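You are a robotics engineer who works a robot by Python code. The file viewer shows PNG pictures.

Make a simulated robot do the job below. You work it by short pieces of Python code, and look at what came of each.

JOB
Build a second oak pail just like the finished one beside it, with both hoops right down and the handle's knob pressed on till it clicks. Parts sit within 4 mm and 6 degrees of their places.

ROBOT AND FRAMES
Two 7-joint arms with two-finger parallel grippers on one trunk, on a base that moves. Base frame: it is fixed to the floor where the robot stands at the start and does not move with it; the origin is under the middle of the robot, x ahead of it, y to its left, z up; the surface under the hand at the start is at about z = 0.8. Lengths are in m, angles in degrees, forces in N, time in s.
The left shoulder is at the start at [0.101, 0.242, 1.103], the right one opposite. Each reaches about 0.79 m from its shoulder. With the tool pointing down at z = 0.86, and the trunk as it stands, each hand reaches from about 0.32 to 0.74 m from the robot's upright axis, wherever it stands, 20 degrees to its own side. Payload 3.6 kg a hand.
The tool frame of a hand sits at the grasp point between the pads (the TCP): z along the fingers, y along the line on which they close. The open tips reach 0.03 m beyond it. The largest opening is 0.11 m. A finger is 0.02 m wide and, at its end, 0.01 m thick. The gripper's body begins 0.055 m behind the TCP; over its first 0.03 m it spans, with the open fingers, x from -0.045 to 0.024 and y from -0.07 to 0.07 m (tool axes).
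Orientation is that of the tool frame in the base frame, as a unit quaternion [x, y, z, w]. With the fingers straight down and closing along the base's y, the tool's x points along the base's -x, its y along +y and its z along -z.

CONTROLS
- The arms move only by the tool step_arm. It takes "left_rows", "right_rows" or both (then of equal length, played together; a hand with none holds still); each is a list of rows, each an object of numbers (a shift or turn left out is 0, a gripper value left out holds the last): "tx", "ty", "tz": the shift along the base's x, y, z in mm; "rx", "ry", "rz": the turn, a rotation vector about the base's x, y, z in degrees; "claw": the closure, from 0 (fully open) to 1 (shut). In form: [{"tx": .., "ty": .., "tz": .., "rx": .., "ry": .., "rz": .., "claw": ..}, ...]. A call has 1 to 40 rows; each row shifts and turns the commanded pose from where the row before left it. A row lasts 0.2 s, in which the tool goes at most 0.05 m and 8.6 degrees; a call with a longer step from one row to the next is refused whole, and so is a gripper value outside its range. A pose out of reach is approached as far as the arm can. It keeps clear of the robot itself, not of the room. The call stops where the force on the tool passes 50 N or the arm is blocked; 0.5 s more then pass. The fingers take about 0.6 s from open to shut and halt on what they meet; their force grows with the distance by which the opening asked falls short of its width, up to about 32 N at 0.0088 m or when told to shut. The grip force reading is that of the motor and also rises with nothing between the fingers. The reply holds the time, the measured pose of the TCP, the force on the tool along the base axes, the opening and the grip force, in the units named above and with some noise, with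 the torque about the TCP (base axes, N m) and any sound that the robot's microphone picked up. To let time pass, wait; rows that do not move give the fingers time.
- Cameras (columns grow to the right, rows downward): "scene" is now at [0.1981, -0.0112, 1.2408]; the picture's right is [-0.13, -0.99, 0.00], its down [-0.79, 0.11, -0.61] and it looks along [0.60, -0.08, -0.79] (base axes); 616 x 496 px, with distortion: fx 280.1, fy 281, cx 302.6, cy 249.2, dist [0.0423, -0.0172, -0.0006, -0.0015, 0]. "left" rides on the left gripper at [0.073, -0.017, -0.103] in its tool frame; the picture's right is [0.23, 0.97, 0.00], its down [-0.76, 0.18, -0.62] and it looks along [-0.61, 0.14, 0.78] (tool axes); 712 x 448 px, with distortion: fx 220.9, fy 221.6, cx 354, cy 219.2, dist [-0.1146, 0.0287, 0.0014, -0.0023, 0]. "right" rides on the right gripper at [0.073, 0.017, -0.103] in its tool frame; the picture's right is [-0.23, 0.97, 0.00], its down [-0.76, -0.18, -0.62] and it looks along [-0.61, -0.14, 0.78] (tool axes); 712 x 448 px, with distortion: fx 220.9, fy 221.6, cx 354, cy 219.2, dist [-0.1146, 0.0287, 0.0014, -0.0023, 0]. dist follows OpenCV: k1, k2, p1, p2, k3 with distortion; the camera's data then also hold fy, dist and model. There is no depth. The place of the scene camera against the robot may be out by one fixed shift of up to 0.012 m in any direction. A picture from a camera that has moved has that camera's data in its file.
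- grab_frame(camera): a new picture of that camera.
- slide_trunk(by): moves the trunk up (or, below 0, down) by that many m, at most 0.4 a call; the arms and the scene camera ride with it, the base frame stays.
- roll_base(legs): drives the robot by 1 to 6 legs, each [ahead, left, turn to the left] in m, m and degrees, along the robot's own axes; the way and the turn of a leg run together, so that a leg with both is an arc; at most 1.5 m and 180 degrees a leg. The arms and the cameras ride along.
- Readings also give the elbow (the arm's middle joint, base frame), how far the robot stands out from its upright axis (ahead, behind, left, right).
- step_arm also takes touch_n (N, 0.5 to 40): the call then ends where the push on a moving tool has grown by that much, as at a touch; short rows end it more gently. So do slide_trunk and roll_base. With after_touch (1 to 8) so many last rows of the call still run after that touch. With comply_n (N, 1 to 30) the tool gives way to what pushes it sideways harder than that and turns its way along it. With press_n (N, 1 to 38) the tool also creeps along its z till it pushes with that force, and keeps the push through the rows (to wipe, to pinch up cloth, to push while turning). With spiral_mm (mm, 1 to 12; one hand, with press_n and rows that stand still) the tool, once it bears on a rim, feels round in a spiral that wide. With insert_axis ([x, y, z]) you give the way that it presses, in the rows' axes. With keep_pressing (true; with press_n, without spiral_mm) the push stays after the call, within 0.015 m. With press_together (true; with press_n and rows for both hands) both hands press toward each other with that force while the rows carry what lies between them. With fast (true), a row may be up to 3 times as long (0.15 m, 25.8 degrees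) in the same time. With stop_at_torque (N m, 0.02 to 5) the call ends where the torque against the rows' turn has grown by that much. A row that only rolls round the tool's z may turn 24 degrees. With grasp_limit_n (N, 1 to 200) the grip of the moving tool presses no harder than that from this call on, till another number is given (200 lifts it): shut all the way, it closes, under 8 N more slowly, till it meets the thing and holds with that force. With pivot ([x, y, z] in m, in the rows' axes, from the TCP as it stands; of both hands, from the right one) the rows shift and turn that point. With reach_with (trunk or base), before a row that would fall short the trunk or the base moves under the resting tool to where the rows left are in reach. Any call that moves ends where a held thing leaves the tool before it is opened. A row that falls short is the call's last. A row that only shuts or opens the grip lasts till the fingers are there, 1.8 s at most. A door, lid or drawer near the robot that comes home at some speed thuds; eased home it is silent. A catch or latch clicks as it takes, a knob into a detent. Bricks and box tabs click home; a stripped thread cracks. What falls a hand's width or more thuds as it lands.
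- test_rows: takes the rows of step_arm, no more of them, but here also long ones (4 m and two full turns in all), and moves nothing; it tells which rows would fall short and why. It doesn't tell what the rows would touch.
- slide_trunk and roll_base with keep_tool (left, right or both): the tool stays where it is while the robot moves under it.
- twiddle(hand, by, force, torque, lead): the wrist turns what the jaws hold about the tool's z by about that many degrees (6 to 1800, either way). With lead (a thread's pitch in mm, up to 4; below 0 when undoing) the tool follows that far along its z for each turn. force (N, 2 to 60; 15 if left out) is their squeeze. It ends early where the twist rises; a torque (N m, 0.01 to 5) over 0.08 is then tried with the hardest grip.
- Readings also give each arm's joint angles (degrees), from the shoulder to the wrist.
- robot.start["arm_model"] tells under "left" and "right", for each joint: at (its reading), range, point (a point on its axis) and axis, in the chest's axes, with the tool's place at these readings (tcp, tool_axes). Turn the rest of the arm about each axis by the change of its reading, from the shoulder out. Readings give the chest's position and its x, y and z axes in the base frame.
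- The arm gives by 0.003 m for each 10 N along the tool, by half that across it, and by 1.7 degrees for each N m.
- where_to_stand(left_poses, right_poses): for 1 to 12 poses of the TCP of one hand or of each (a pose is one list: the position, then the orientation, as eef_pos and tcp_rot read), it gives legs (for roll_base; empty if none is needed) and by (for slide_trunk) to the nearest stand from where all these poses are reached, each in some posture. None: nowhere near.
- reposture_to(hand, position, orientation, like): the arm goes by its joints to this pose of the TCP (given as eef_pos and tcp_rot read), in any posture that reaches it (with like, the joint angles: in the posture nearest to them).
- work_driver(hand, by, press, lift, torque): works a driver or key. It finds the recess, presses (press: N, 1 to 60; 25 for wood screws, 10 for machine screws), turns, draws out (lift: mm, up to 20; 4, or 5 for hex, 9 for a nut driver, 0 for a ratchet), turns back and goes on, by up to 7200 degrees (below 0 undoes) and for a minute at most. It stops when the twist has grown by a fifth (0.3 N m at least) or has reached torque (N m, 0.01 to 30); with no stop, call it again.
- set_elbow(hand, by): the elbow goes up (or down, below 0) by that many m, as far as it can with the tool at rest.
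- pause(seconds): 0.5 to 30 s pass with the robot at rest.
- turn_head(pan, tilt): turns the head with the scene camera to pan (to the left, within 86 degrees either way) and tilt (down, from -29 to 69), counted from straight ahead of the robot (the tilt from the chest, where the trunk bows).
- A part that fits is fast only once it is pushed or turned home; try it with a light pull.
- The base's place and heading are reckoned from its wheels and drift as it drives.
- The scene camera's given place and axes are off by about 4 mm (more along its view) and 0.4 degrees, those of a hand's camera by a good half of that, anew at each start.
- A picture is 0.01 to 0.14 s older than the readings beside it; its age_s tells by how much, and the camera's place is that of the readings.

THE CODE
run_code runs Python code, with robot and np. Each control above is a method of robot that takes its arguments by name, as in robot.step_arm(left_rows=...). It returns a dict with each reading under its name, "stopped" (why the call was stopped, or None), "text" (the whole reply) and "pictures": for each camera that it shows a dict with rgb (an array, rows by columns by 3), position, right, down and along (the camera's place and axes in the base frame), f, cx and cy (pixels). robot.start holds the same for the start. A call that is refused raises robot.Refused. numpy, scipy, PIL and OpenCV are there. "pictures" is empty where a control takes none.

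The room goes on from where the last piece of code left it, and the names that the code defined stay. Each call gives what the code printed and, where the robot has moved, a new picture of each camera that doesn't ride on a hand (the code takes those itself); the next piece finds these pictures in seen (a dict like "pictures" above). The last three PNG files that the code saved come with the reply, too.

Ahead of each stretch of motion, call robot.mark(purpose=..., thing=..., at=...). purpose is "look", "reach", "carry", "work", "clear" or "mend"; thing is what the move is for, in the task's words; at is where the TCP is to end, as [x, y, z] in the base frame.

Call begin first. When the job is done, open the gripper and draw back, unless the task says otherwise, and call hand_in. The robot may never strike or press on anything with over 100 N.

Request:
begin()

```text
The code runs in /workdir/runs/start0.
t: 0.0
left_eef_pos: [0.412, 0.0324, 1.1232]
left_tcp_rot: [0.0, 1.0, 0.0, 0.0]
left_ft_force: [0.0, -0.4, -0.3]
left_torque: [0.01, -0.02, -0.02]
left_grip_width: 0.1099
left_gripper_force: 0.0
left_joint angles: [144.8, 18.0, -98.7, 100.6, 163.9, -107.3, 113.1]
left_elbow: [0.3332, 0.3107, 1.3036]
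right_eef_pos: [0.4035, -0.4018, 1.0892]
right_tcp_rot: [0.0, 1.0, 0.0, 0.0]
right_ft_force: [0.3, 0.1, -0.4]
right_torque: [0.01, 0.03, 0.02]
right_grip_width: 0.1101
right_gripper_force: 0.0
right_joint angles: [110.6, -23.5, 63.7, 111.9, 8.6, 151.2, 23.2]
right_elbow: [0.3902, -0.1415, 1.1559]
trunk travel left (down, up): [-0.221, 0.542]
robot x, y, heading: [-0.0025, -0.0007, -0.0]
stands out: [0.473, 0.27, 0.369, 0.472]
chest position: [0.083, -0.0007, 1.1076]
chest axes: [[0.9737, 0.0, -0.228], [0.0, 1.0, 0.0], [0.228, 0.0, 0.9737]]
head pan, tilt: [-7.8, 52.6]
at 0 s; pictures: scene
```

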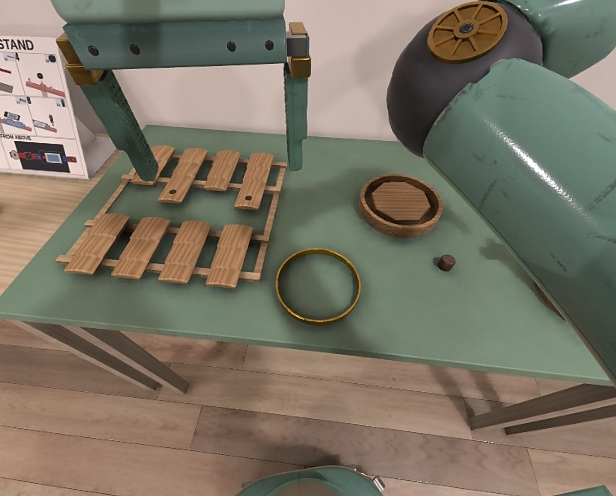

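```python
import numpy as np, cv2
from PIL import Image
print(robot.start.keys())
print(robot.start['arm_model'])
for c in ['scene','left','right']:
    r=robot.grab_frame(camera=c)
    p=r['pictures'][c]
    print(c,{k:v for k,v in p.items() if k!='rgb'})
    im=Image.fromarray(p['rgb']); im=im.resize((im.width*2,im.height*2),Image.LANCZOS); im.save(f'{c}0.png')
    globals()[c+'0']=p
```

```text
dict_keys(['stopped', 'text', 't', 'left_eef_pos', 'left_tcp_rot', 'left_ft_force', 'left_torque', 'left_grip_width', 'left_gripper_force', 'left_joint angles', 'left_elbow', 'right_eef_pos', 'right_tcp_rot', 'right_ft_force', 'right_torque', 'right_grip_width', 'right_gripper_force', 'right_joint angles', 'right_elbow', 'trunk travel left (down, up)', 'robot x, y, heading', 'stands out', 'chest position', 'chest axes', 'head pan, tilt', 'pictures', 'arm_model'])
{'left': {'at': [144.81, 18.02, -98.68, 100.58, 163.86, -107.32, 113.14], 'range': [[-66.0, 170.0], [-23.0, 147.0], [-147.0, 147.0], [2.0, 144.0], [-164.0, 164.0], [-164.0, 164.0], [-172.0, 172.0]], 'point': [[0.0193, 0.1737, 0.0001], [0.0193, 0.2418, 0.0001], [0.0705, 0.2707, 0.0729], [0.1988, 0.3109, 0.2475], [0.234, 0.2243, 0.2723], [0.2719, 0.0322, 0.2757], [0.2845, 0.0322, 0.2222]], 'axis': [[0.0, -1.0, 0.0], [-0.8176, 0.0, 0.5758], [-0.5475, -0.3094, -0.7775], [0.7814, 0.1434, -0.6073], [-0.1938, 0.9809, -0.0177], [-0.8897, 0.3397, 0.3052], [-0.2283, -0.0001, 0.9736]], 'slides': [False, False, False, False, False, False, False], 'tcp': [0.3153, 0.0322, 0.0908], 'tool_axes': [[-0.9736, -0.0007, -0.2283], [-0.0007, 1.0, -0.0001], [0.2283, 0.0001, -0.9736]]}, 'right': {'at': [110.59, -23.47, 63.69, 111.88, 8.63, 151.15, 23.22], 'range': [[-66.0, 170.0], [-23.0, 147.0], [-147.0, 147.0], [2.0, 144.0], [-164.0, 164.0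], [-164.0, 164.0], [-172.0, 172.0]], 'point': [[0.0193, -0.1736, 0.0002], [0.0193, -0.2417, 0.0002], [0.0996, -0.2044, 0.0304], [0.2923, -0.1414, 0.1167], [0.3032, -0.2235, 0.1665], [0.2729, -0.402, 0.2412], [0.2854, -0.402, 0.1876]], 'axis': [[0.0, -1.0, 0.0], [0.3523, 0.0, -0.9359], [0.8585, 0.3983, 0.3231], [0.481, -0.4066, -0.7767], [-0.1548, -0.9114, 0.3813], [0.4465, -0.7958, -0.4091], [0.2283, 0.0001, -0.9736]], 'slides': [False, False, False, False, False, False, False], 'tcp': [0.3163, -0.402, 0.0562], 'tool_axes': [[-0.9736, 0.0001, -0.2283], [0.0001, 1.0, 0.0001], [0.2283, 0.0001, -0.9736]]}}
scene {'position': array([ 0.1981, -0.0112,  1.2408]), 'right': array([-0.1349, -0.9909,  0.    ]), 'down': array([-0.7873,  0.1071, -0.6072]), 'along': array([ 0.6016, -0.0819, -0.7946]), 'f': 280.1, 'cx': 302.6, 'cy': 249.2, 'fy': 281.0, 'dist': array([ 0.0423, -0.0172, -0.0006, -0.0015,  0.    ]), 'model': 'radial', 'age_s': 0.121}
left {'position': array([0.337 , 0.0146, 1.2271]), 'right': array([-0.228 ,  0.9737, -0.    ]), 'down': array([0.7611, 0.1783, 0.6236]), 'along': array([ 0.6073,  0.1422, -0.7817]), 'f': 220.9, 'cx': 354.0, 'cy': 219.2, 'fy': 221.6, 'dist': array([-0.1146,  0.0287,  0.0014, -0.0023,  0.    ]), 'model': 'radial', 'age_s': 0.132}
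right {'position': array([ 0.3324, -0.3841,  1.1934]), 'right': array([ 2.267e-01,  9.740e-01, -9.000e-04]), 'down': array([ 0.7623, -0.1768,  0.6228]), 'along': array([ 0.6064, -0.1418, -0.7825]), 'f': 220.9, 'cx': 354.0, 'cy': 219.2, 'fy': 221.6, 'dist': array([-0.1146,  0.0287,  0.0014, -0.0023,  0.    ]), 'model': 'radial', 'age_s': 0.109}
at 0 s; pictures: scene0.png, left0.png, right0.png
```

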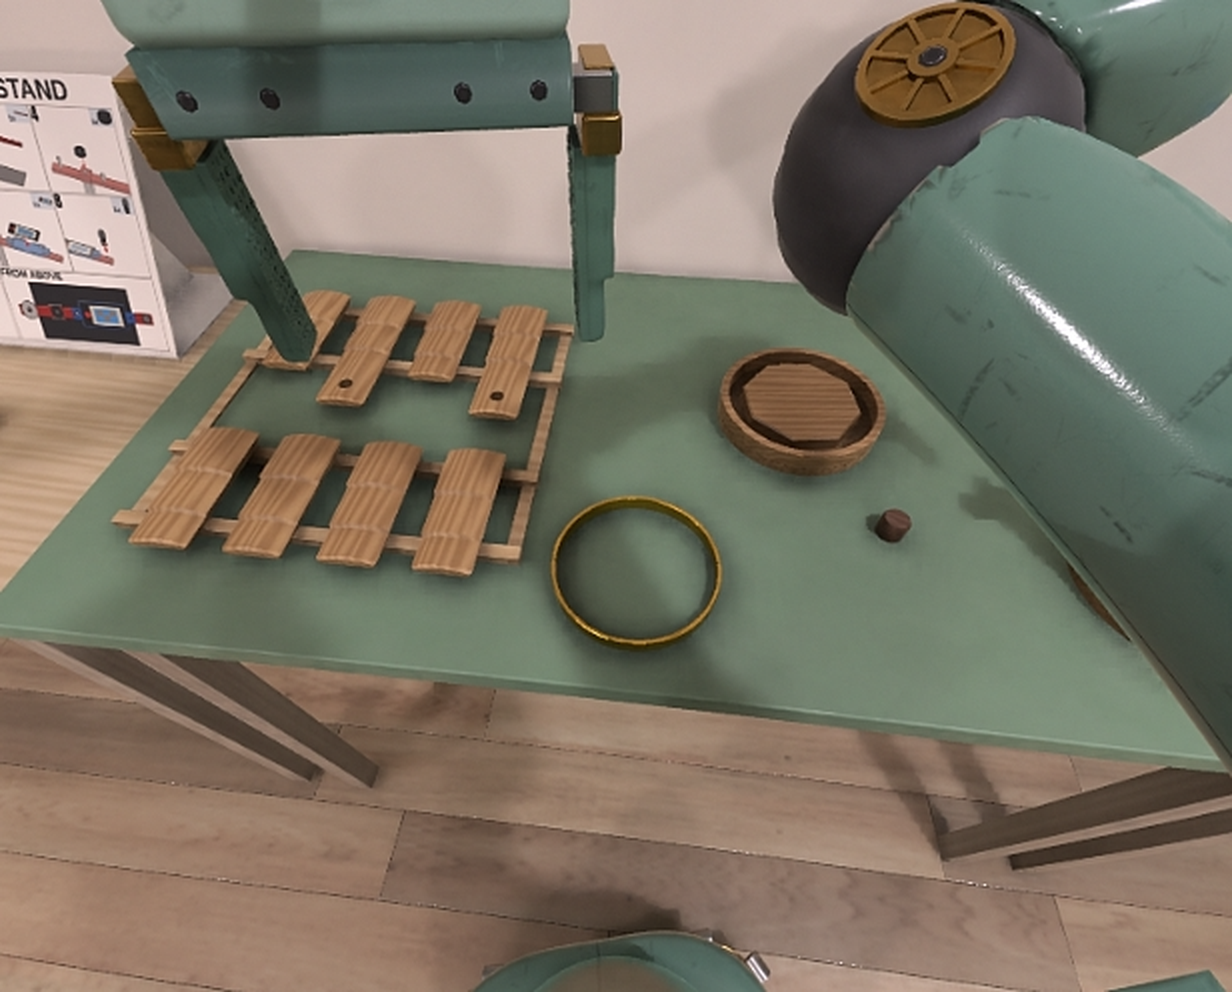

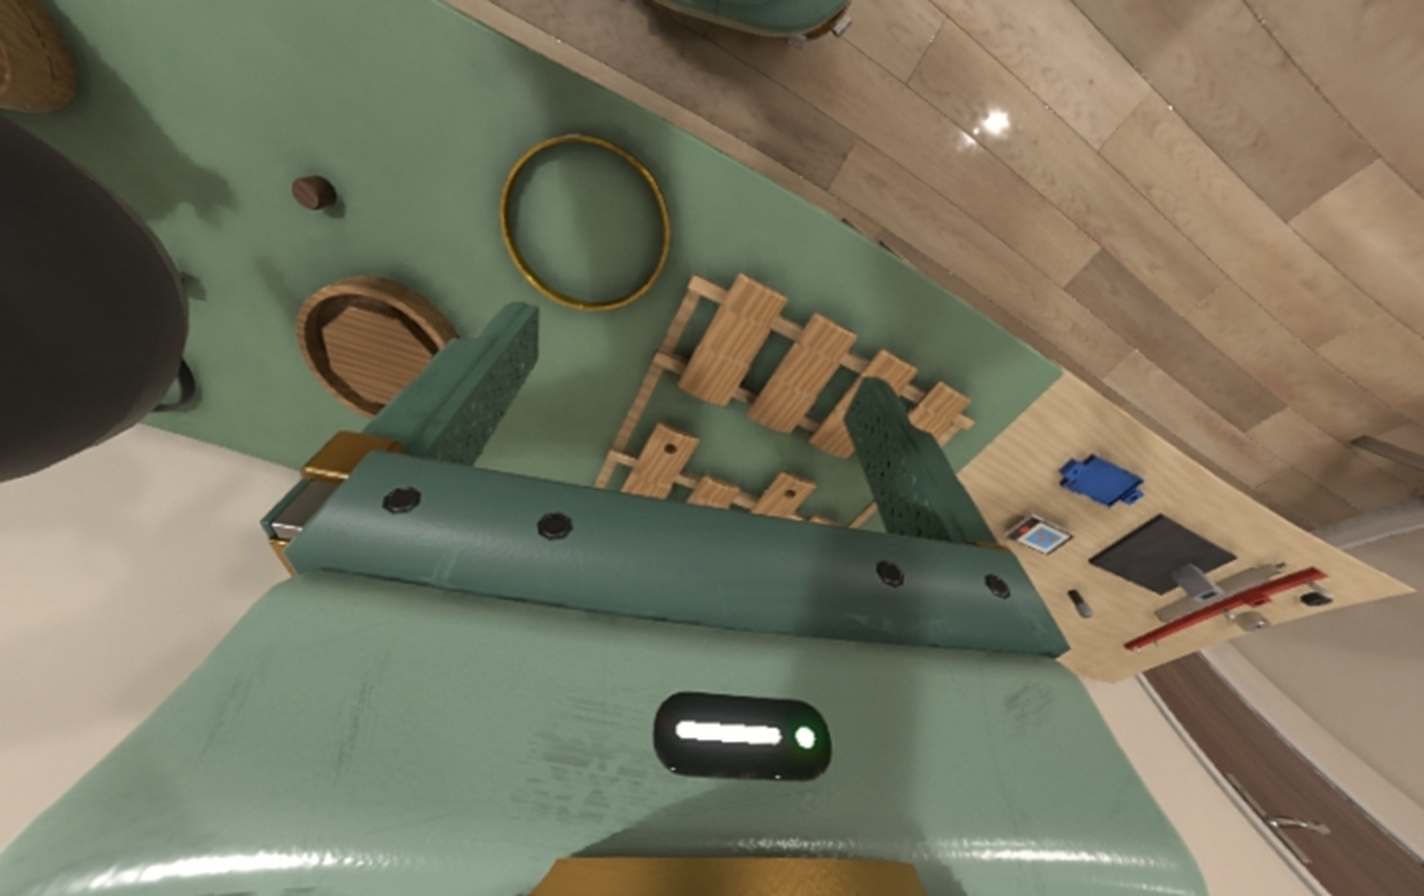

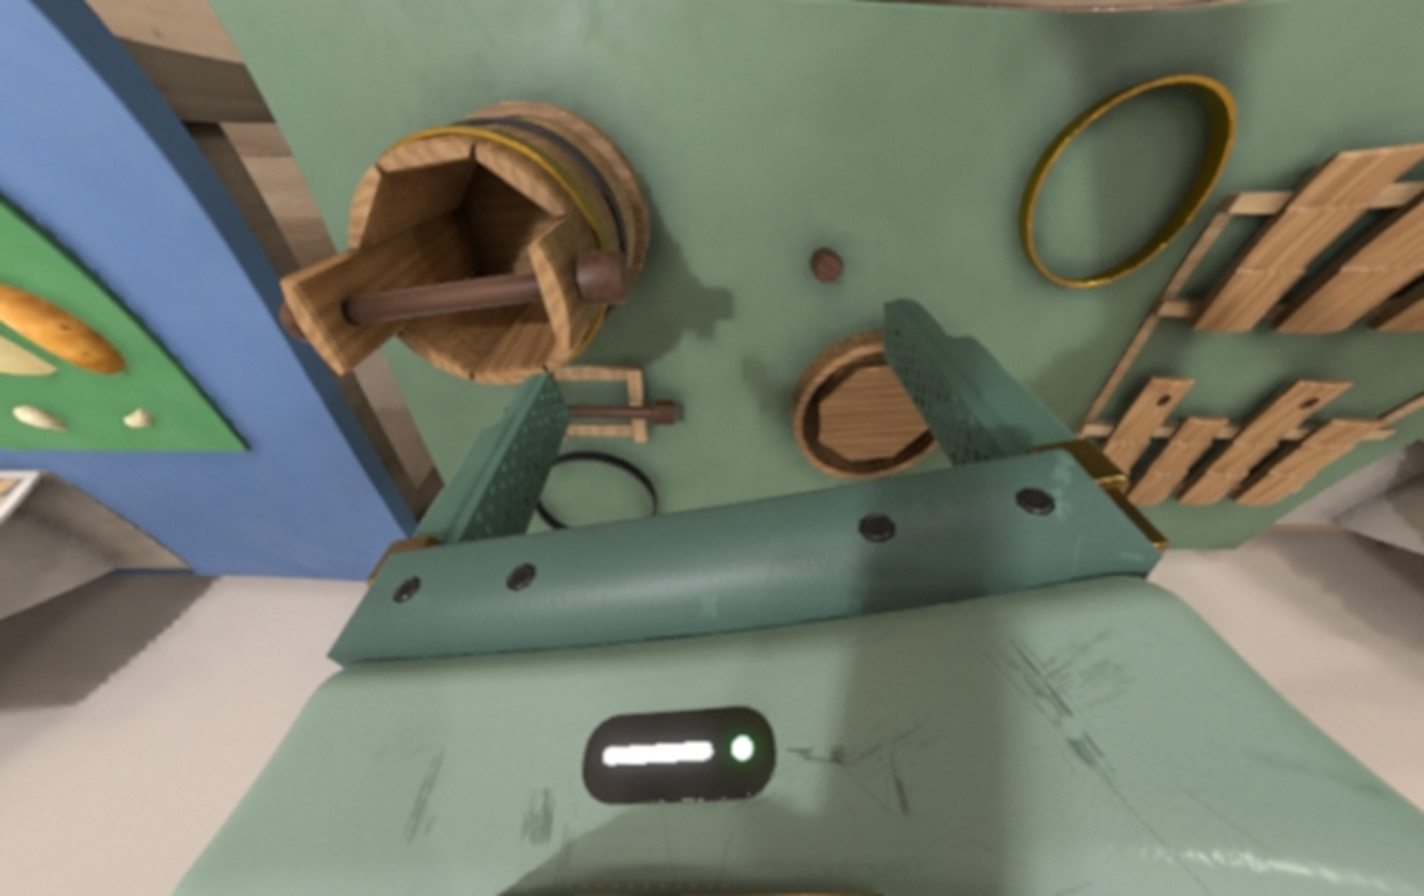

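```python
from scipy.spatial.transform import Rotation as Rot
from PIL import ImageDraw
def KD(p):
    return np.array([[p['f'],0,p['cx']],[0,p['fy'],p['cy']],[0,0,1.]]), np.array(p['dist'],float)
def Rcam(p):
    M=np.array([p['right'],p['down'],p['along']],float)
    u,s,vt=np.linalg.svd(M); return u@vt
def proj(p,P):
    P=np.atleast_2d(np.array(P,float)); K,D=KD(p)
    c=(P-p['position'])@Rcam(p).T
    x=c[:,0]/c[:,2]; y=c[:,1]/c[:,2]; r2=x*x+y*y
    k=1+D[0]*r2+D[1]*r2*r2+D[4]*r2**3
    xd=x*k+2*D[2]*x*y+D[3]*(r2+2*x*x); yd=y*k+D[2]*(r2+2*y*y)+2*D[3]*x*y
    uv=np.stack([K[0,0]*xd+K[0,2],K[1,1]*yd+K[1,2]],1)
    uv[c[:,2]<=0.005]=-1e4
    return uv
def ray(p,uv):
    K,D=KD(p); uv=np.array(uv,float).reshape(-1,1,2)
    n=cv2.undistortPointsIter(uv,K,D,None,None,(cv2.TERM_CRITERIA_COUNT|cv2.TERM_CRITERIA_EPS,100,1e-9)).reshape(-1,2)
    d=np.c_[n,np.ones(len(n))]@Rcam(p)
    return d/np.linalg.norm(d,axis=1,keepdims=True)
def onz(p,uv,z):
    d=ray(p,uv); t=(z-p['position'][2])/d[:,2]
    return p['position']+d*t[:,None]
def tri(obs):
    A=np.zeros((3,3));b=np.zeros(3)
    for p,uv in obs:
        d=ray(p,uv)[0]; M=np.eye(3)-np.outer(d,d); A+=M; b+=M@p['position']
    X=np.linalg.solve(A,b)
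    return X,[np.round(proj(p,X)[0]-np.array(uv),1) for p,uv in obs]
def crop(p,box,s=6,name=None,pts=None,grid=10,lines=None):
    x0,y0,x1,y1=box
    rgb=p['rgb'] if isinstance(p,dict) else p
    M=np.array([[s,0,-s*x0],[0,s,-s*y0]],float)
    a=cv2.warpAffine(rgb,M,(int((x1-x0)*s),int((y1-y0)*s)),flags=cv2.INTER_CUBIC)
    im=Image.fromarray(a); d=ImageDraw.Draw(im)
    if grid:
        for x in range(int(np.ceil(x0/grid))*grid,int(x1),grid):
            d.line([((x-x0)*s,0),((x-x0)*s,6)],fill=(255,255,0)); d.text(((x-x0)*s+2,6),str(x),fill=(255,255,0))
        for y in range(int(np.ceil(y0/grid))*grid,int(y1),grid):
            d.line([(0,(y-y0)*s),(6,(y-y0)*s)],fill=(255,255,0)); d.text((8,(y-y0)*s-4),str(y),fill=(255,255,0))
    if pts is not None:
        for u,v in proj(p,pts):
            X=(u-x0)*s;Y=(v-y0)*s; d.ellipse([X-1.5,Y-1.5,X+1.5,Y+1.5],fill=(255,0,0))
    if lines is not None:
        for L in lines:
            uv=proj(p,L)
            if (uv<-5000).any(): continue
            d.line([((u-x0)*s,(v-y0)*s) for u,v in uv],fill=(0,255,255))
    if name: im.save(name)
    return im
def ortho(p,z,xr,yr,res=0.0005,name=None,grid=0.02,lines=None):
    # picture up = +x, picture left = +y
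    xs=np.arange(xr[1],xr[0],-res); ys=np.arange(yr[1],yr[0],-res)
    X,Y=np.meshgrid(xs,ys,indexing='ij')
    uv=proj(p,np.c_[X.ravel(),Y.ravel(),np.full(X.size,z)]).astype(np.float32)
    a=cv2.remap(p['rgb'],uv[:,0].reshape(X.shape),uv[:,1].reshape(X.shape),cv2.INTER_CUBIC)
    im=Image.fromarray(a); d=ImageDraw.Draw(im)
    gx=np.arange(np.ceil(xr[0]/grid)*grid,xr[1],grid); gy=np.arange(np.ceil(yr[0]/grid)*grid,yr[1],grid)
    for x in gx: d.text((2,(xr[1]-x)/res-5),f'{x:.2f}',fill=(255,255,0))
    for y in gy: d.text(((yr[1]-y)/res-12,2),f'{y:.2f}',fill=(255,255,0))
    for x in gx:
        for y in gy:
            u=(yr[1]-y)/res;v=(xr[1]-x)/res; d.line([(u-2,v),(u+2,v)],fill=(255,255,255)); d.line([(u,v-2),(u,v+2)],fill=(255,255,255))
    if lines is not None:
        for L in lines: d.line([((yr[1]-q[1])/res,(xr[1]-q[0])/res) for q in L],fill=(0,255,255))
    if name: im.save(name)
    return im
def grab(c,n=1):
    ps=[robot.grab_frame(camera=c)['pictures'][c] for i in range(n)]
    p=dict(ps[-1])
    if n>1:
        p['rgb']=np.clip(np.mean([q['rgb'].astype(float) for q in ps],0)+.5,0,255).astype(np.uint8)
        for k in ['position','right','down','along']: p[k]=np.mean([q[k] for q in ps],0)
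    return p
S0=grab('scene',6);L0=grab('left',6);R0=grab('right',6)
crop(R0,(120,30,360,280),5,'a.png')
crop(S0,(45,135,300,300),5,'b.png')
crop(S0,(340,160,480,290),9,'c.png')
print(robot.grab_frame(camera='scene')['text'])
```

```text
taken
at 0 s; pictures: a.png, b.png, c.png
```

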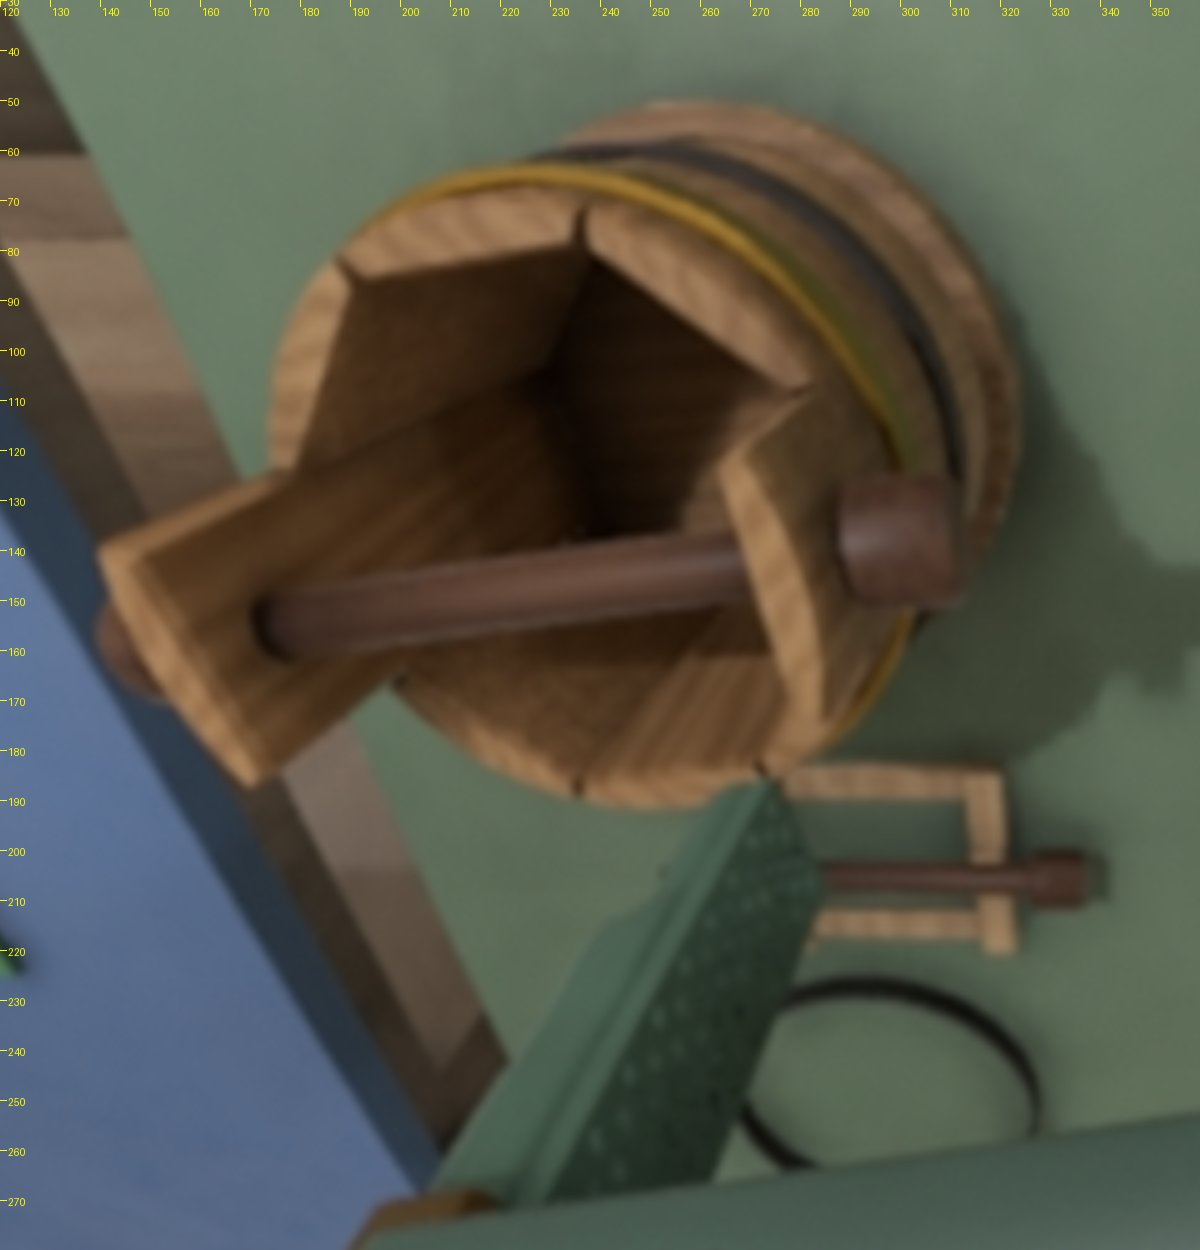

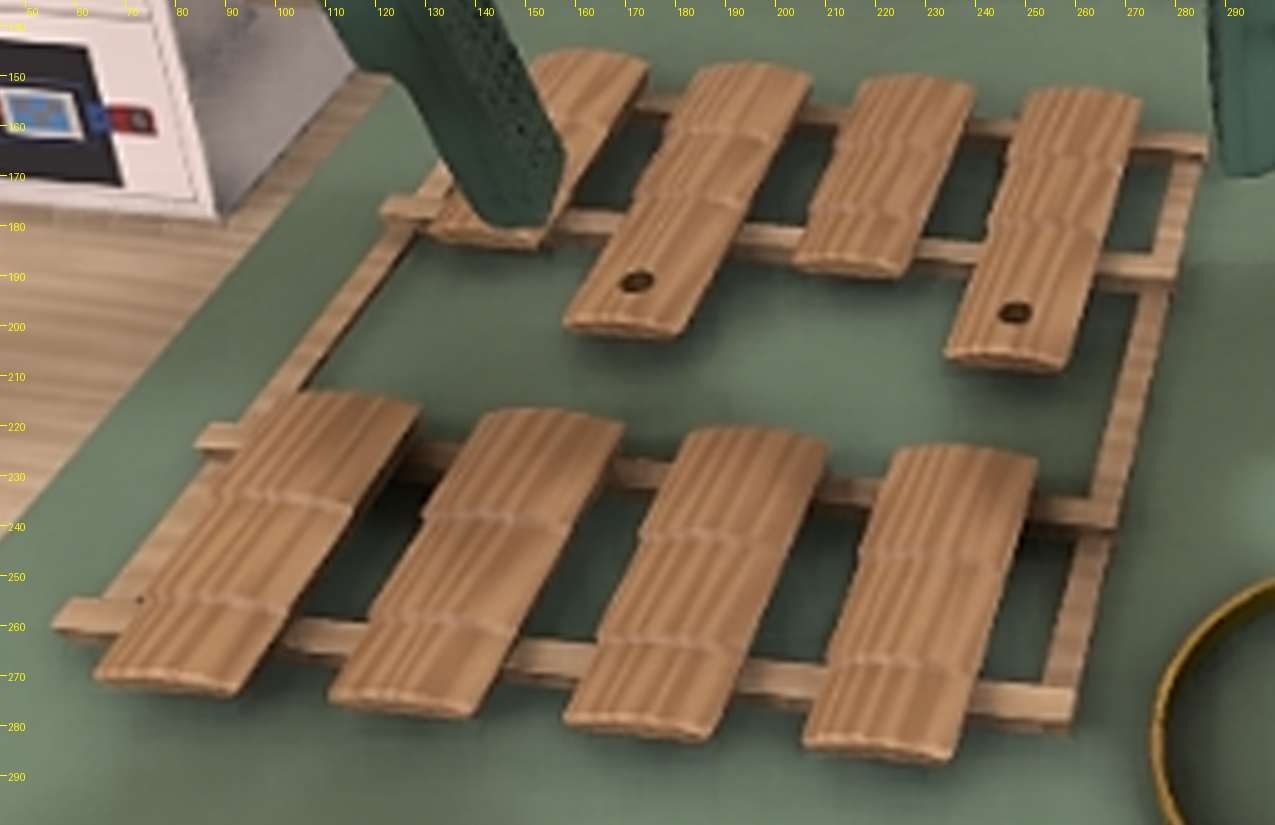

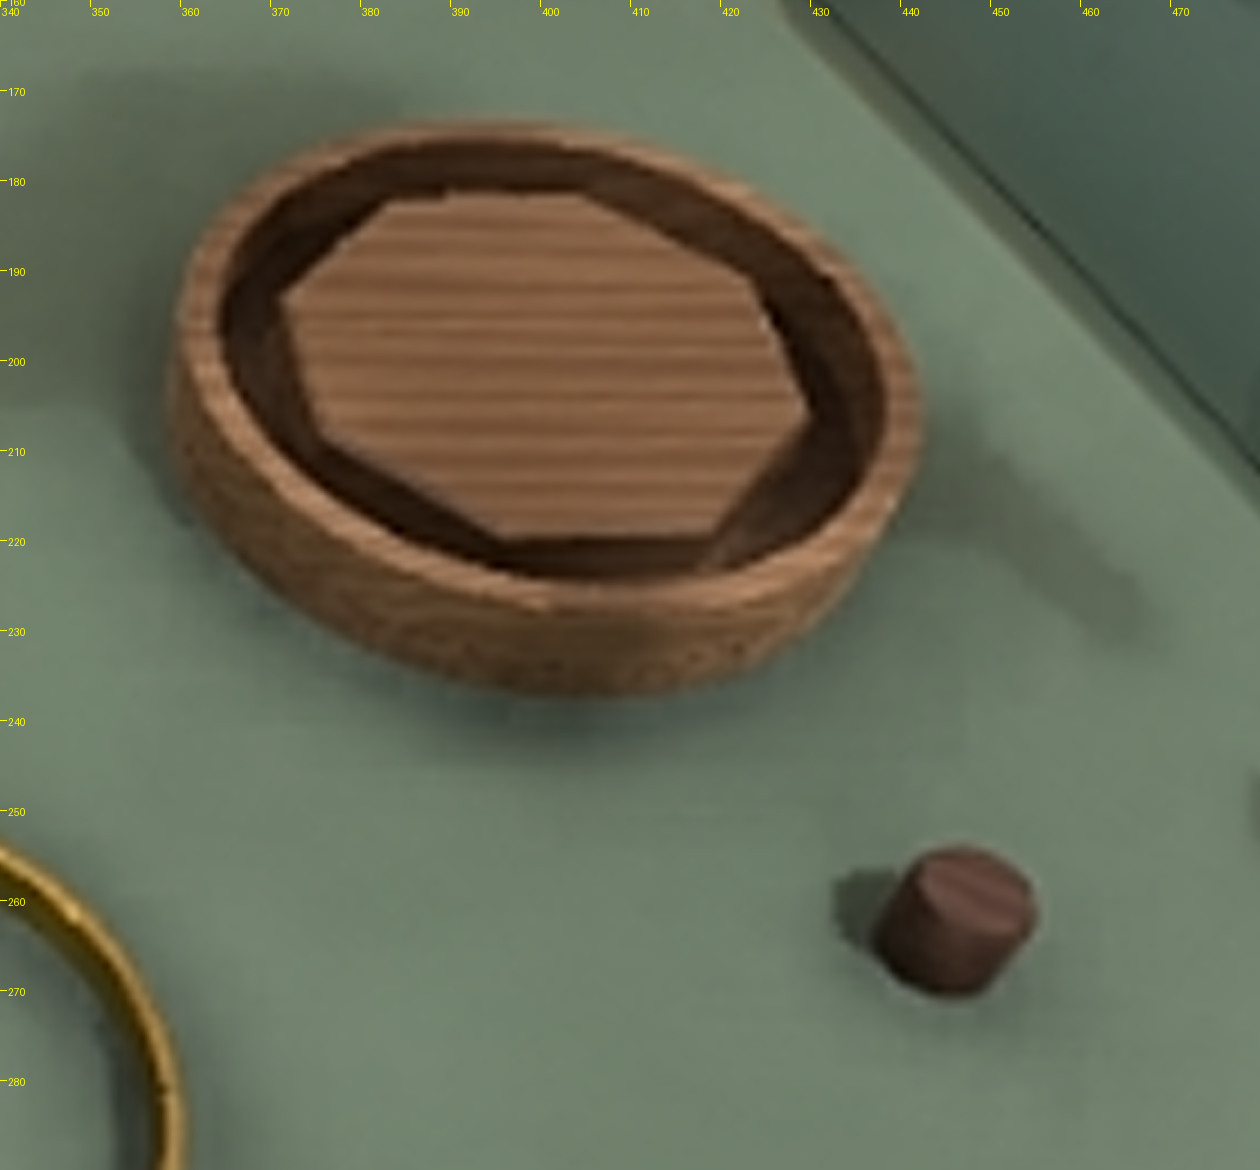

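```python
crop(L0,(285,125,500,275),6,'a.png')
crop(L0,(135,75,275,220),8,'b.png')
crop(R0,(385,110,490,250),9,'c.png')
```

```text
at 0 s; pictures: a.png, b.png, c.png
```

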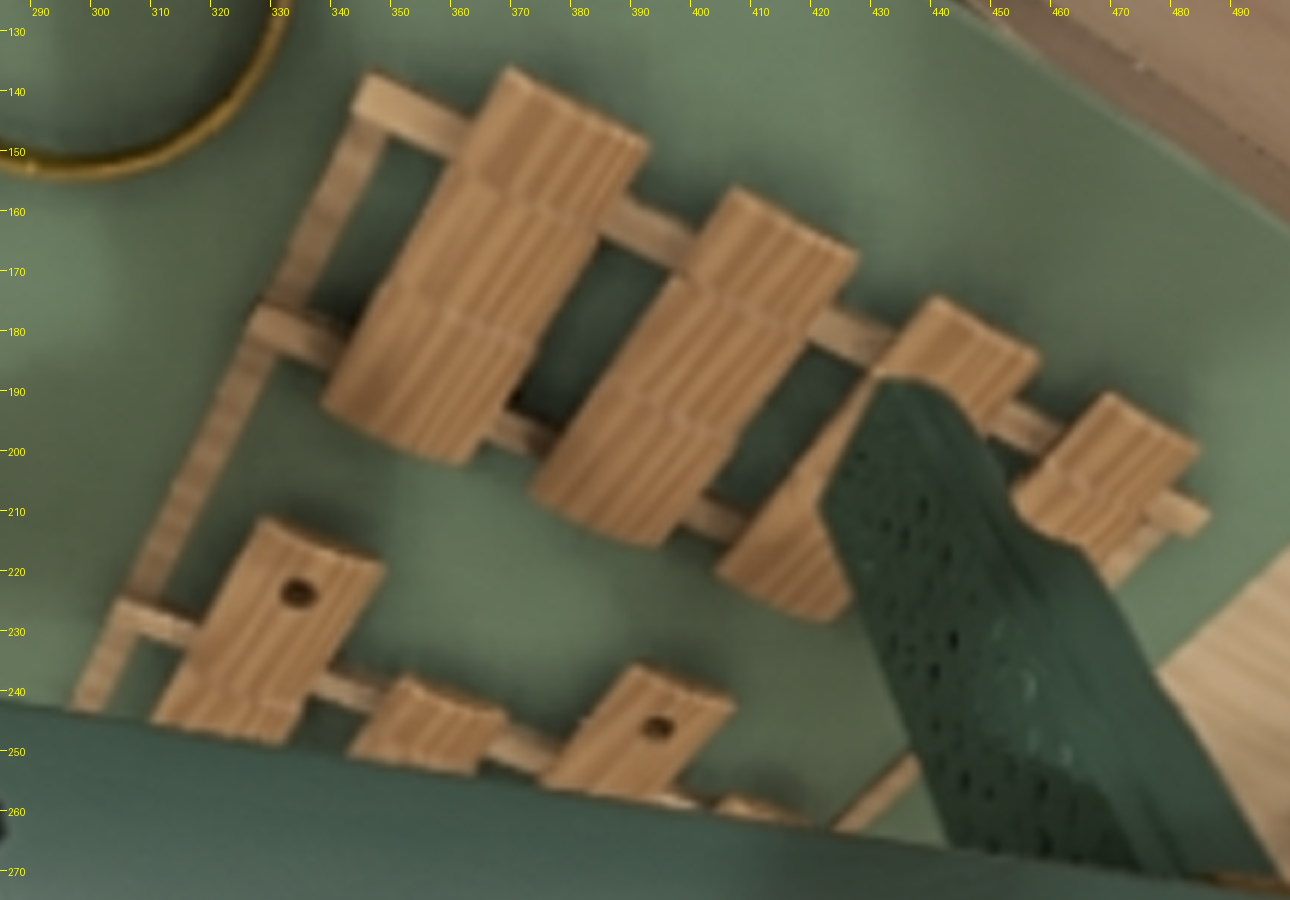

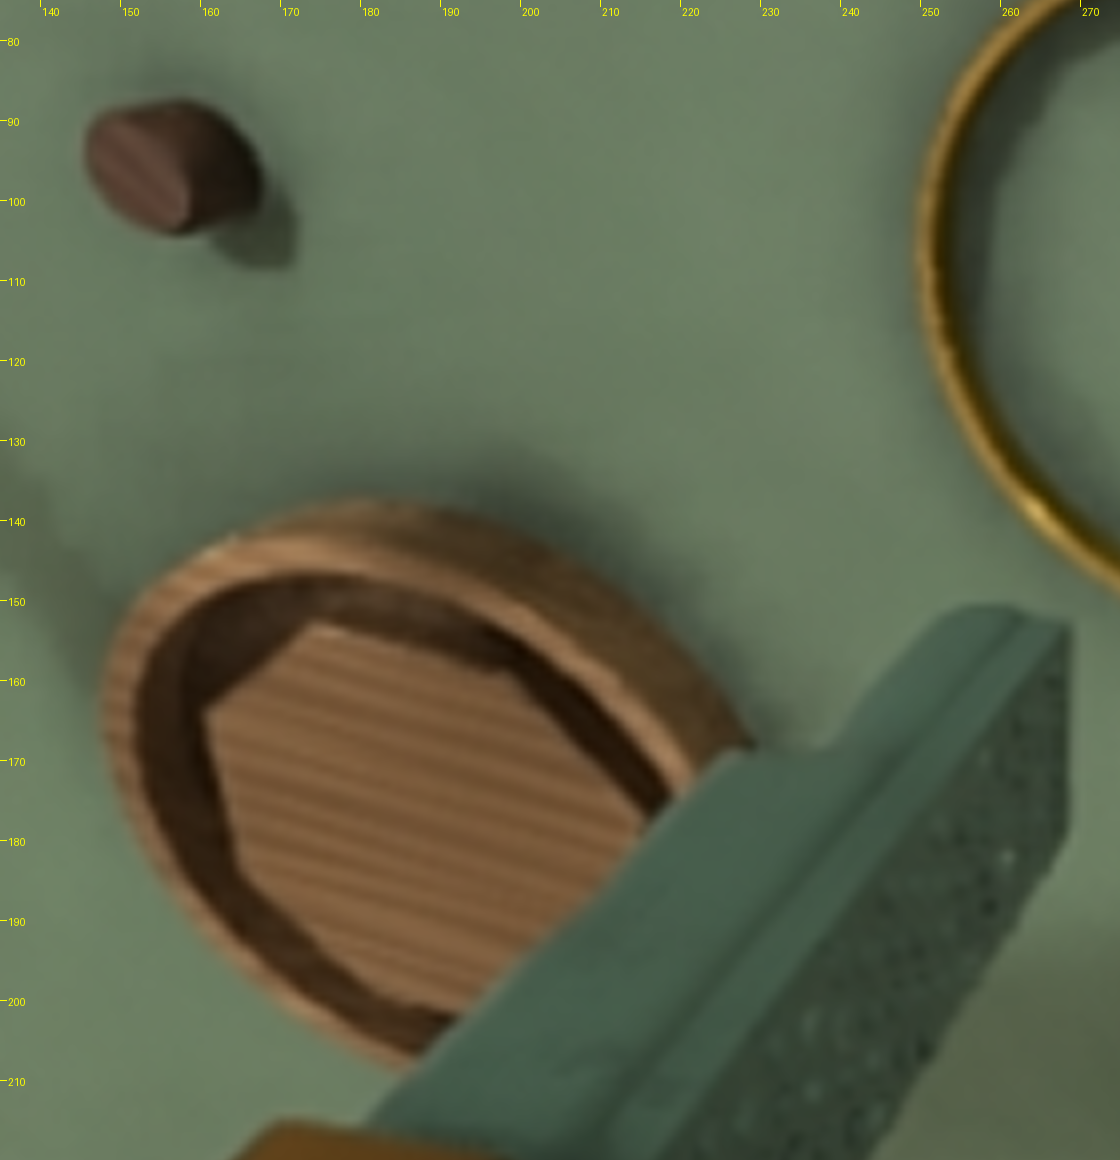

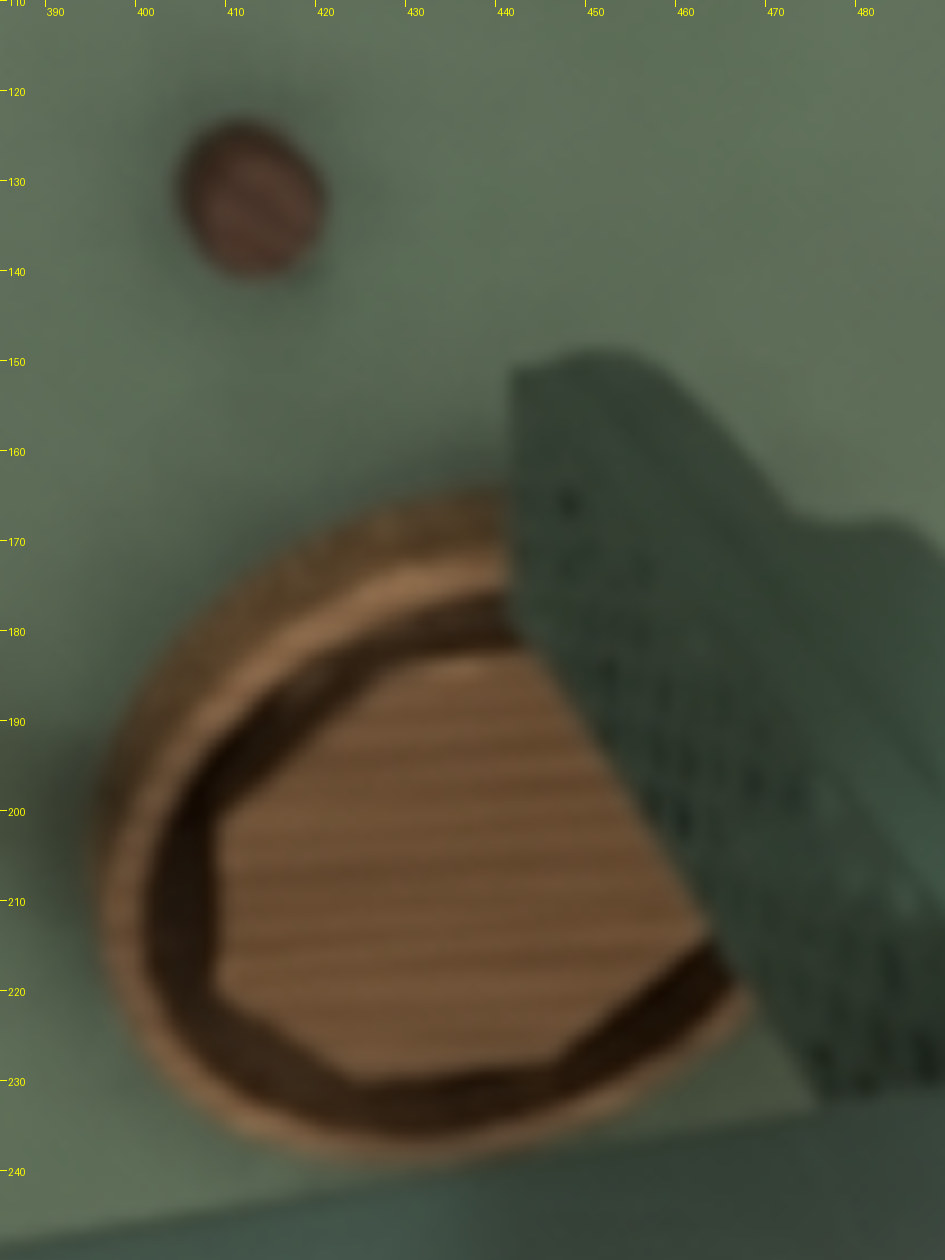

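```python
crop(R0,(500,25,712,265),5,'a.png')
ortho(S0,0.8,(0.3,0.9),(-0.6,0.4),0.0008,'b.png',grid=0.05)
ortho(R0,0.8,(0.3,0.9),(-0.6,0.4),0.0008,'c.png',grid=0.05)
```

```text
at 0 s; pictures: a.png, b.png, c.png
```

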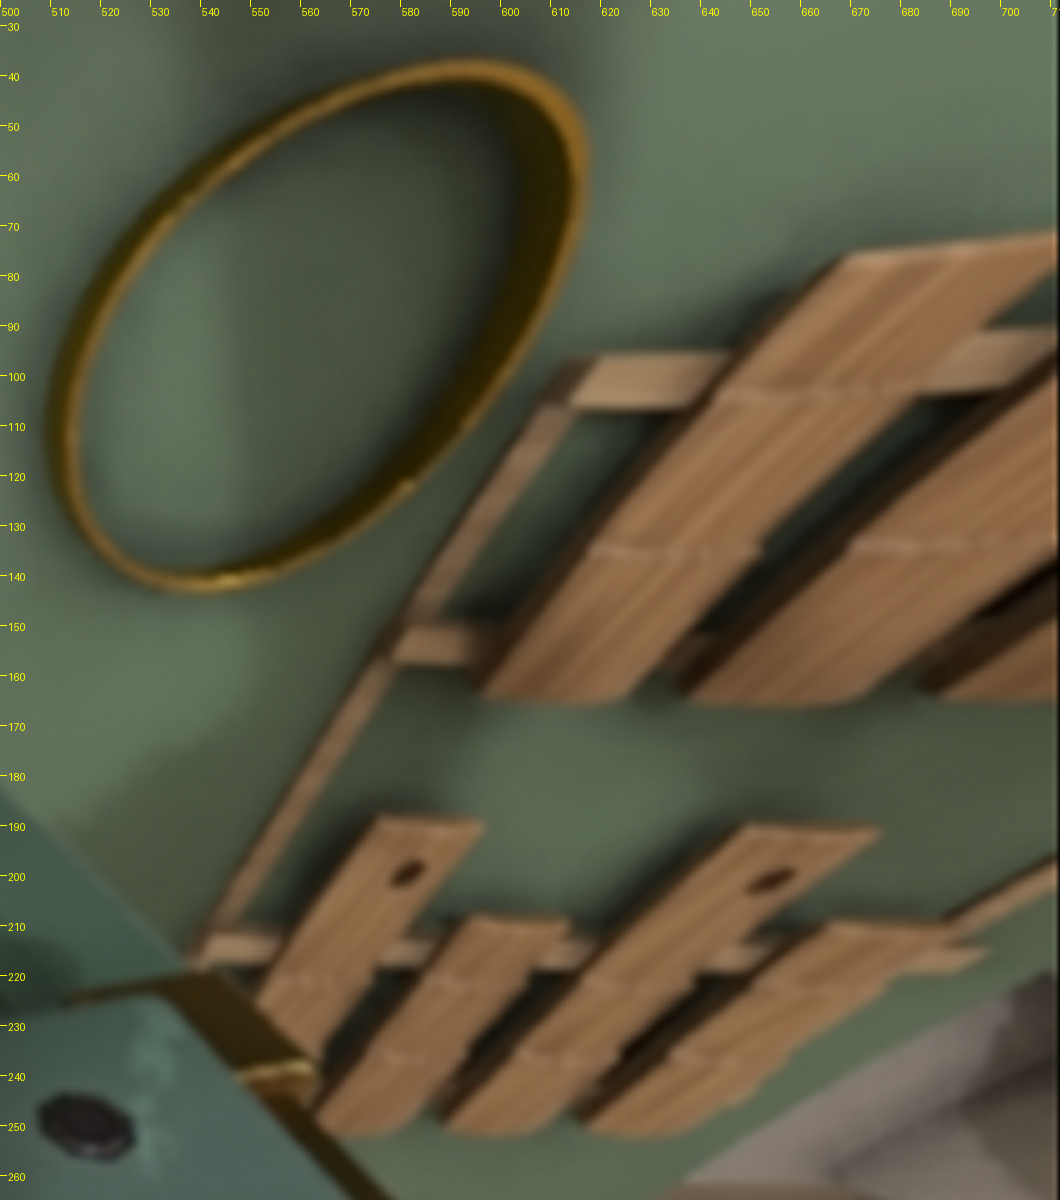

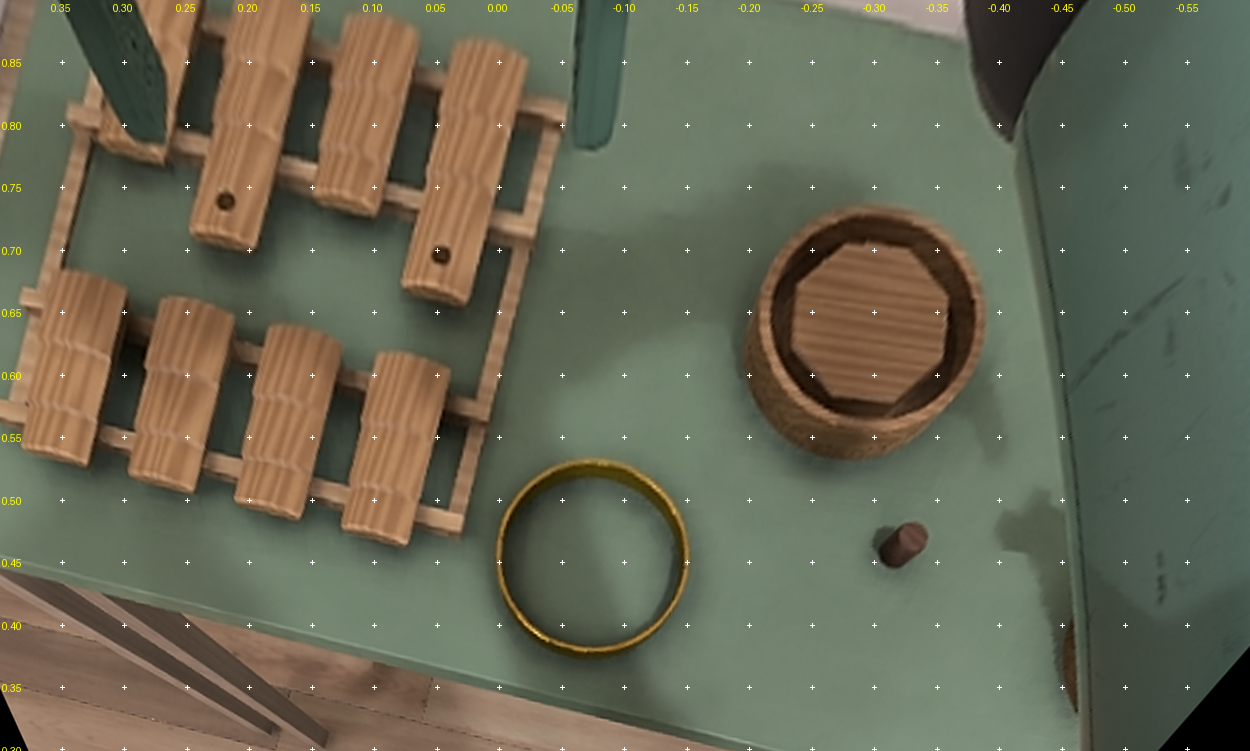

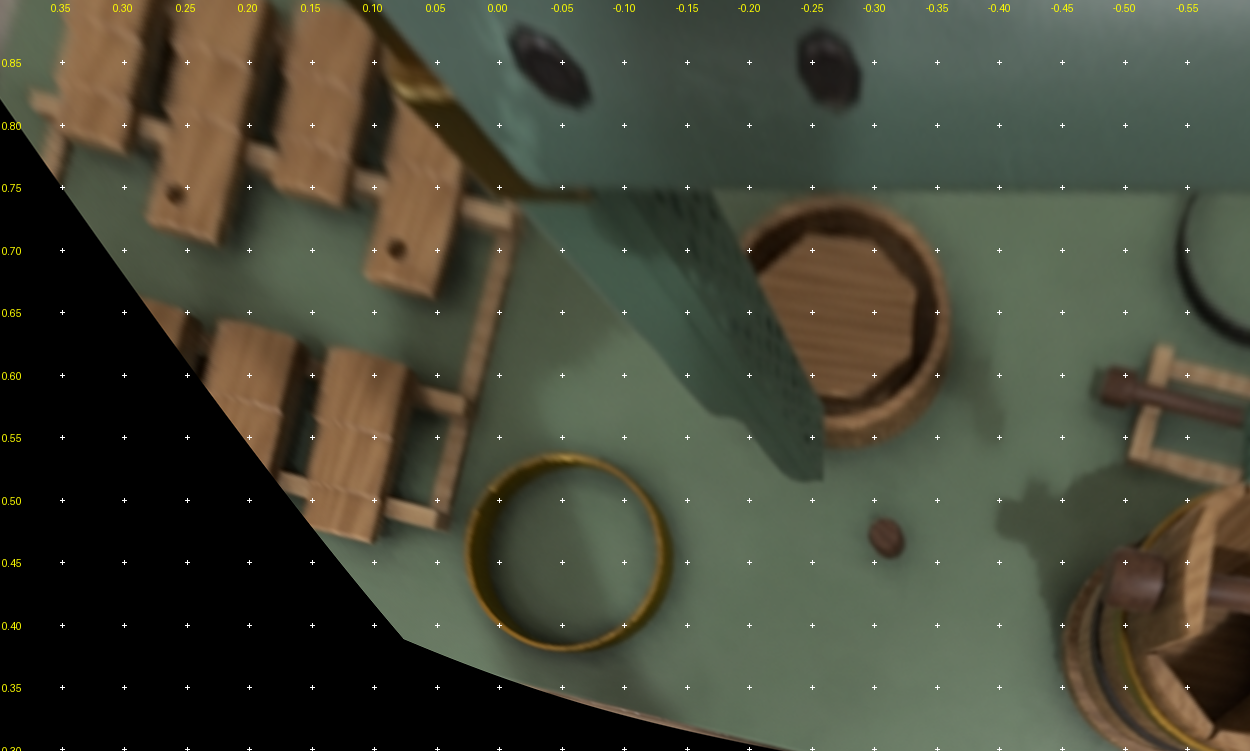

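```python
np.set_printoptions(precision=4,suppress=True,linewidth=160)
def c2(box,s,xy): return (box[0]+xy[0]/s, box[1]+xy[1]/s)
sA=lambda *xy:(S0,c2((45,135),5,xy)); sB=lambda *xy:(S0,c2((340,160),9,xy))
lA=lambda *xy:(L0,c2((285,125),6,xy)); lB=lambda *xy:(L0,c2((135,75),8,xy))
rA=lambda *xy:(R0,c2((500,25),5,xy)); rB=lambda *xy:(R0,c2((385,110),9,xy))
F={'hole1':[sA(1015,313),lA(298,594),rA(407,874)],
'hole2':[sA(637,282),lA(657,727),rA(771,881)],
'knobtop':[sB(976,891),lB(137,168),rB(256,210)],
'oct_a':[sB(713,535),lB(312,622),rB(217,818)],
'oct_b':[sB(502,539),lB(510,673),rB(390,664)],
'oct_c':[sB(810,413),lB(203,713),rB(216,990)],
'oct_d':[sB(750,278),lB(242,872),rB(355,1081)],
'oct_e':[sB(582,194),lB(369,997),rB(552,1062)],
'st1_r':[sA(950,757),lA(510,67),rA(845,256)],
'st1_l':[sA(804,742),lA(650,144)],
'st1_br':[sA(1037,459),lA(322,402),rA(480,693)],
'st1_bl':[sA(899,450),lA(466,464),rA(625,697)],
'st2_r':[sA(709,737),lA(736,187)],
'st2_l':[sA(564,717),lA(858,253)],
'st3_r':[sA(472,714),lA(936,296)],
'st3_l':[sA(329,696),lA(1040,355)],
'st4_r':[sA(236,692),lA(1109,393)],
'st4_l':[sA(94,677),lA(1200,446)],
'ear1_r':[sA(1066,369),lA(263,519),rA(380,817)],
'ear1_l':[sA(945,355),lA(386,567),rA(485,823)],
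'ear2_r':[sA(679,334),lA(638,664),rA(746,825)],
'ear2_l':[sA(563,321),lA(735,706),rA(882,829)],
'st6_r':[sA(903,274),lA(405,677),rA(472,916)],
'st6_l':[sA(793,263),lA(508,712),rA(570,921)],
'rail1':[sA(1073,717),lA(369,72),rA(600,355)],
'rail2':[sA(1116,522),lA(259,305),rA(412,627)],
'rail3':[sA(1176,277),lA(122,596),rA(214,934)],
}
for k,o in F.items():
    X,e=tri(o); print(k,X,e, '| LR', tri(o[1:])[0] if len(o)==3 else '')
```

```text
hole1 [0.67   0.0454 0.8283] [array([-0.9, -1.9]), array([-0.3, -0.4]), array([-0.8, -1.3])] | LR [0.6711 0.046  0.8301]
hole2 [0.7089 0.2074 0.829 ] [array([-1.1, -1.6]), array([-0.5,  0. ]), array([-1.1, -1.5])] | LR [0.7102 0.2085 0.8301]
knobtop [ 0.4612 -0.314   0.8234] [array([-0.8, -2.2]), array([ 0.4, -1.1]), array([-0.9, -1.2])] | LR [ 0.4625 -0.3132  0.826 ]
oct_a [ 0.5965 -0.3279  0.7921] [array([ 1.1, -4.4]), array([0.6, 5.1]), array([-1.2, -9.2])] | LR [ 0.596  -0.3277  0.8013]
oct_b [ 0.5973 -0.2792  0.7793] [array([1.4, 1.1]), array([0.9, 0.5]), array([0.7, 0.9])] | LR [ 0.5954 -0.2806  0.7795]
oct_c [ 0.6064 -0.3383  0.8311] [array([-0.5, -7.8]), array([-1.3,  4.9]), array([ -2.1, -13.1])] | LR [ 0.6093 -0.3366  0.8408]
oct_d [ 0.6236 -0.3155  0.8599] [array([-2.7, -7.9]), array([-2.3,  1. ]), array([-2.6, -9.8])] | LR [ 0.6297 -0.3127  0.8657]
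oct_e [ 0.6343 -0.2749  0.8734] [array([-3. , -5.4]), array([-1.3, -3.1]), array([-1.8, -2.8])] | LR [ 0.6397 -0.272   0.876 ]
st1_r [0.4553 0.0719 0.8232] [array([-1. , -1.9]), array([-0.3, -0.3]), array([-0.9, -1.9])] | LR [0.4564 0.0723 0.825 ]
st1_l [0.4739 0.1252 0.8076] [array([-0.6,  0.1]), array([-0.5, -0.1])] | LR 
st1_br [0.5828 0.0383 0.8285] [array([-0.9, -1.6]), array([-0.3, -0.1]), array([-0.8, -1.5])] | LR [0.5837 0.0389 0.8299]
st1_bl [0.5949 0.0929 0.8302] [array([-1.5, -2.2]), array([-0.6, -0.4]), array([-1.2, -1.8])] | LR [0.5965 0.0942 0.8318]
st2_r [0.4813 0.1586 0.8066] [array([-0.5,  0. ]), array([-0.4, -0.1])] | LR 
st2_l [0.4891 0.2042 0.8178] [array([-0.4,  0. ]), array([-0.3, -0.1])] | LR 
st3_r [0.4998 0.2406 0.811 ] [array([-1., -0.]), array([-0.7, -0.2])] | LR 
st3_l [0.5084 0.2852 0.819 ] [array([-0.6, -0.1]), array([-0.4, -0.2])] | LR 
st4_r [0.5176 0.3208 0.8154] [array([-1.2, -0.2]), array([-0.7, -0.3])] | LR 
st4_l [0.5278 0.3673 0.8192] [array([-0.9, -0.2]), array([-0.5, -0.3])] | LR 
ear1_r [0.6402 0.0261 0.8226] [array([-1.2, -2.3]), array([-0.3, -0.9]), array([-1. , -1.4])] | LR [0.6418 0.0271 0.8247]
ear1_l [0.6538 0.0765 0.8226] [array([-1.1, -1.8]), array([-0.4, -0.4]), array([-0.9, -1.4])] | LR [0.6551 0.0775 0.824 ]
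ear2_r [0.6808 0.1893 0.8223] [array([-1.3, -1.5]), array([-0.7, -0.3]), array([-0.9, -1.2])] | LR [0.6825 0.1913 0.8228]
ear2_l [0.6939 0.2382 0.8234] [array([-1.3, -1.5]), array([-0.6, -0.2]), array([-1.1, -1.3])] | LR [0.6955 0.24   0.8241]
st6_r [0.7093 0.0963 0.8219] [array([-1.3, -1.8]), array([-0.6, -0.6]), array([-0.8, -1.2])] | LR [0.7113 0.0982 0.8227]
st6_l [0.7213 0.1444 0.8224] [array([-1.1, -1.5]), array([-0.6,  0.1]), array([-0.8, -1.6])] | LR [0.7228 0.1459 0.8231]
rail1 [0.4682 0.0305 0.8179] [array([-1.1, -1.6]), array([-0.4, -0.5]), array([-0.8, -1.2])] | LR [0.4693 0.0313 0.819 ]
rail2 [0.5552 0.0102 0.818 ] [array([-1.1, -1.5]), array([-0.4, -0.4]), array([-0.7, -1.2])] | LR [0.5564 0.0112 0.819 ]
rail3 [ 0.6978 -0.0246  0.8159] [array([-1.4, -1.5]), array([-0.8, -0.5]), array([-0.7, -1.1])] | LR [ 0.7001 -0.0225  0.8161]
at 0 s; pictures: none, as the robot has not moved
```

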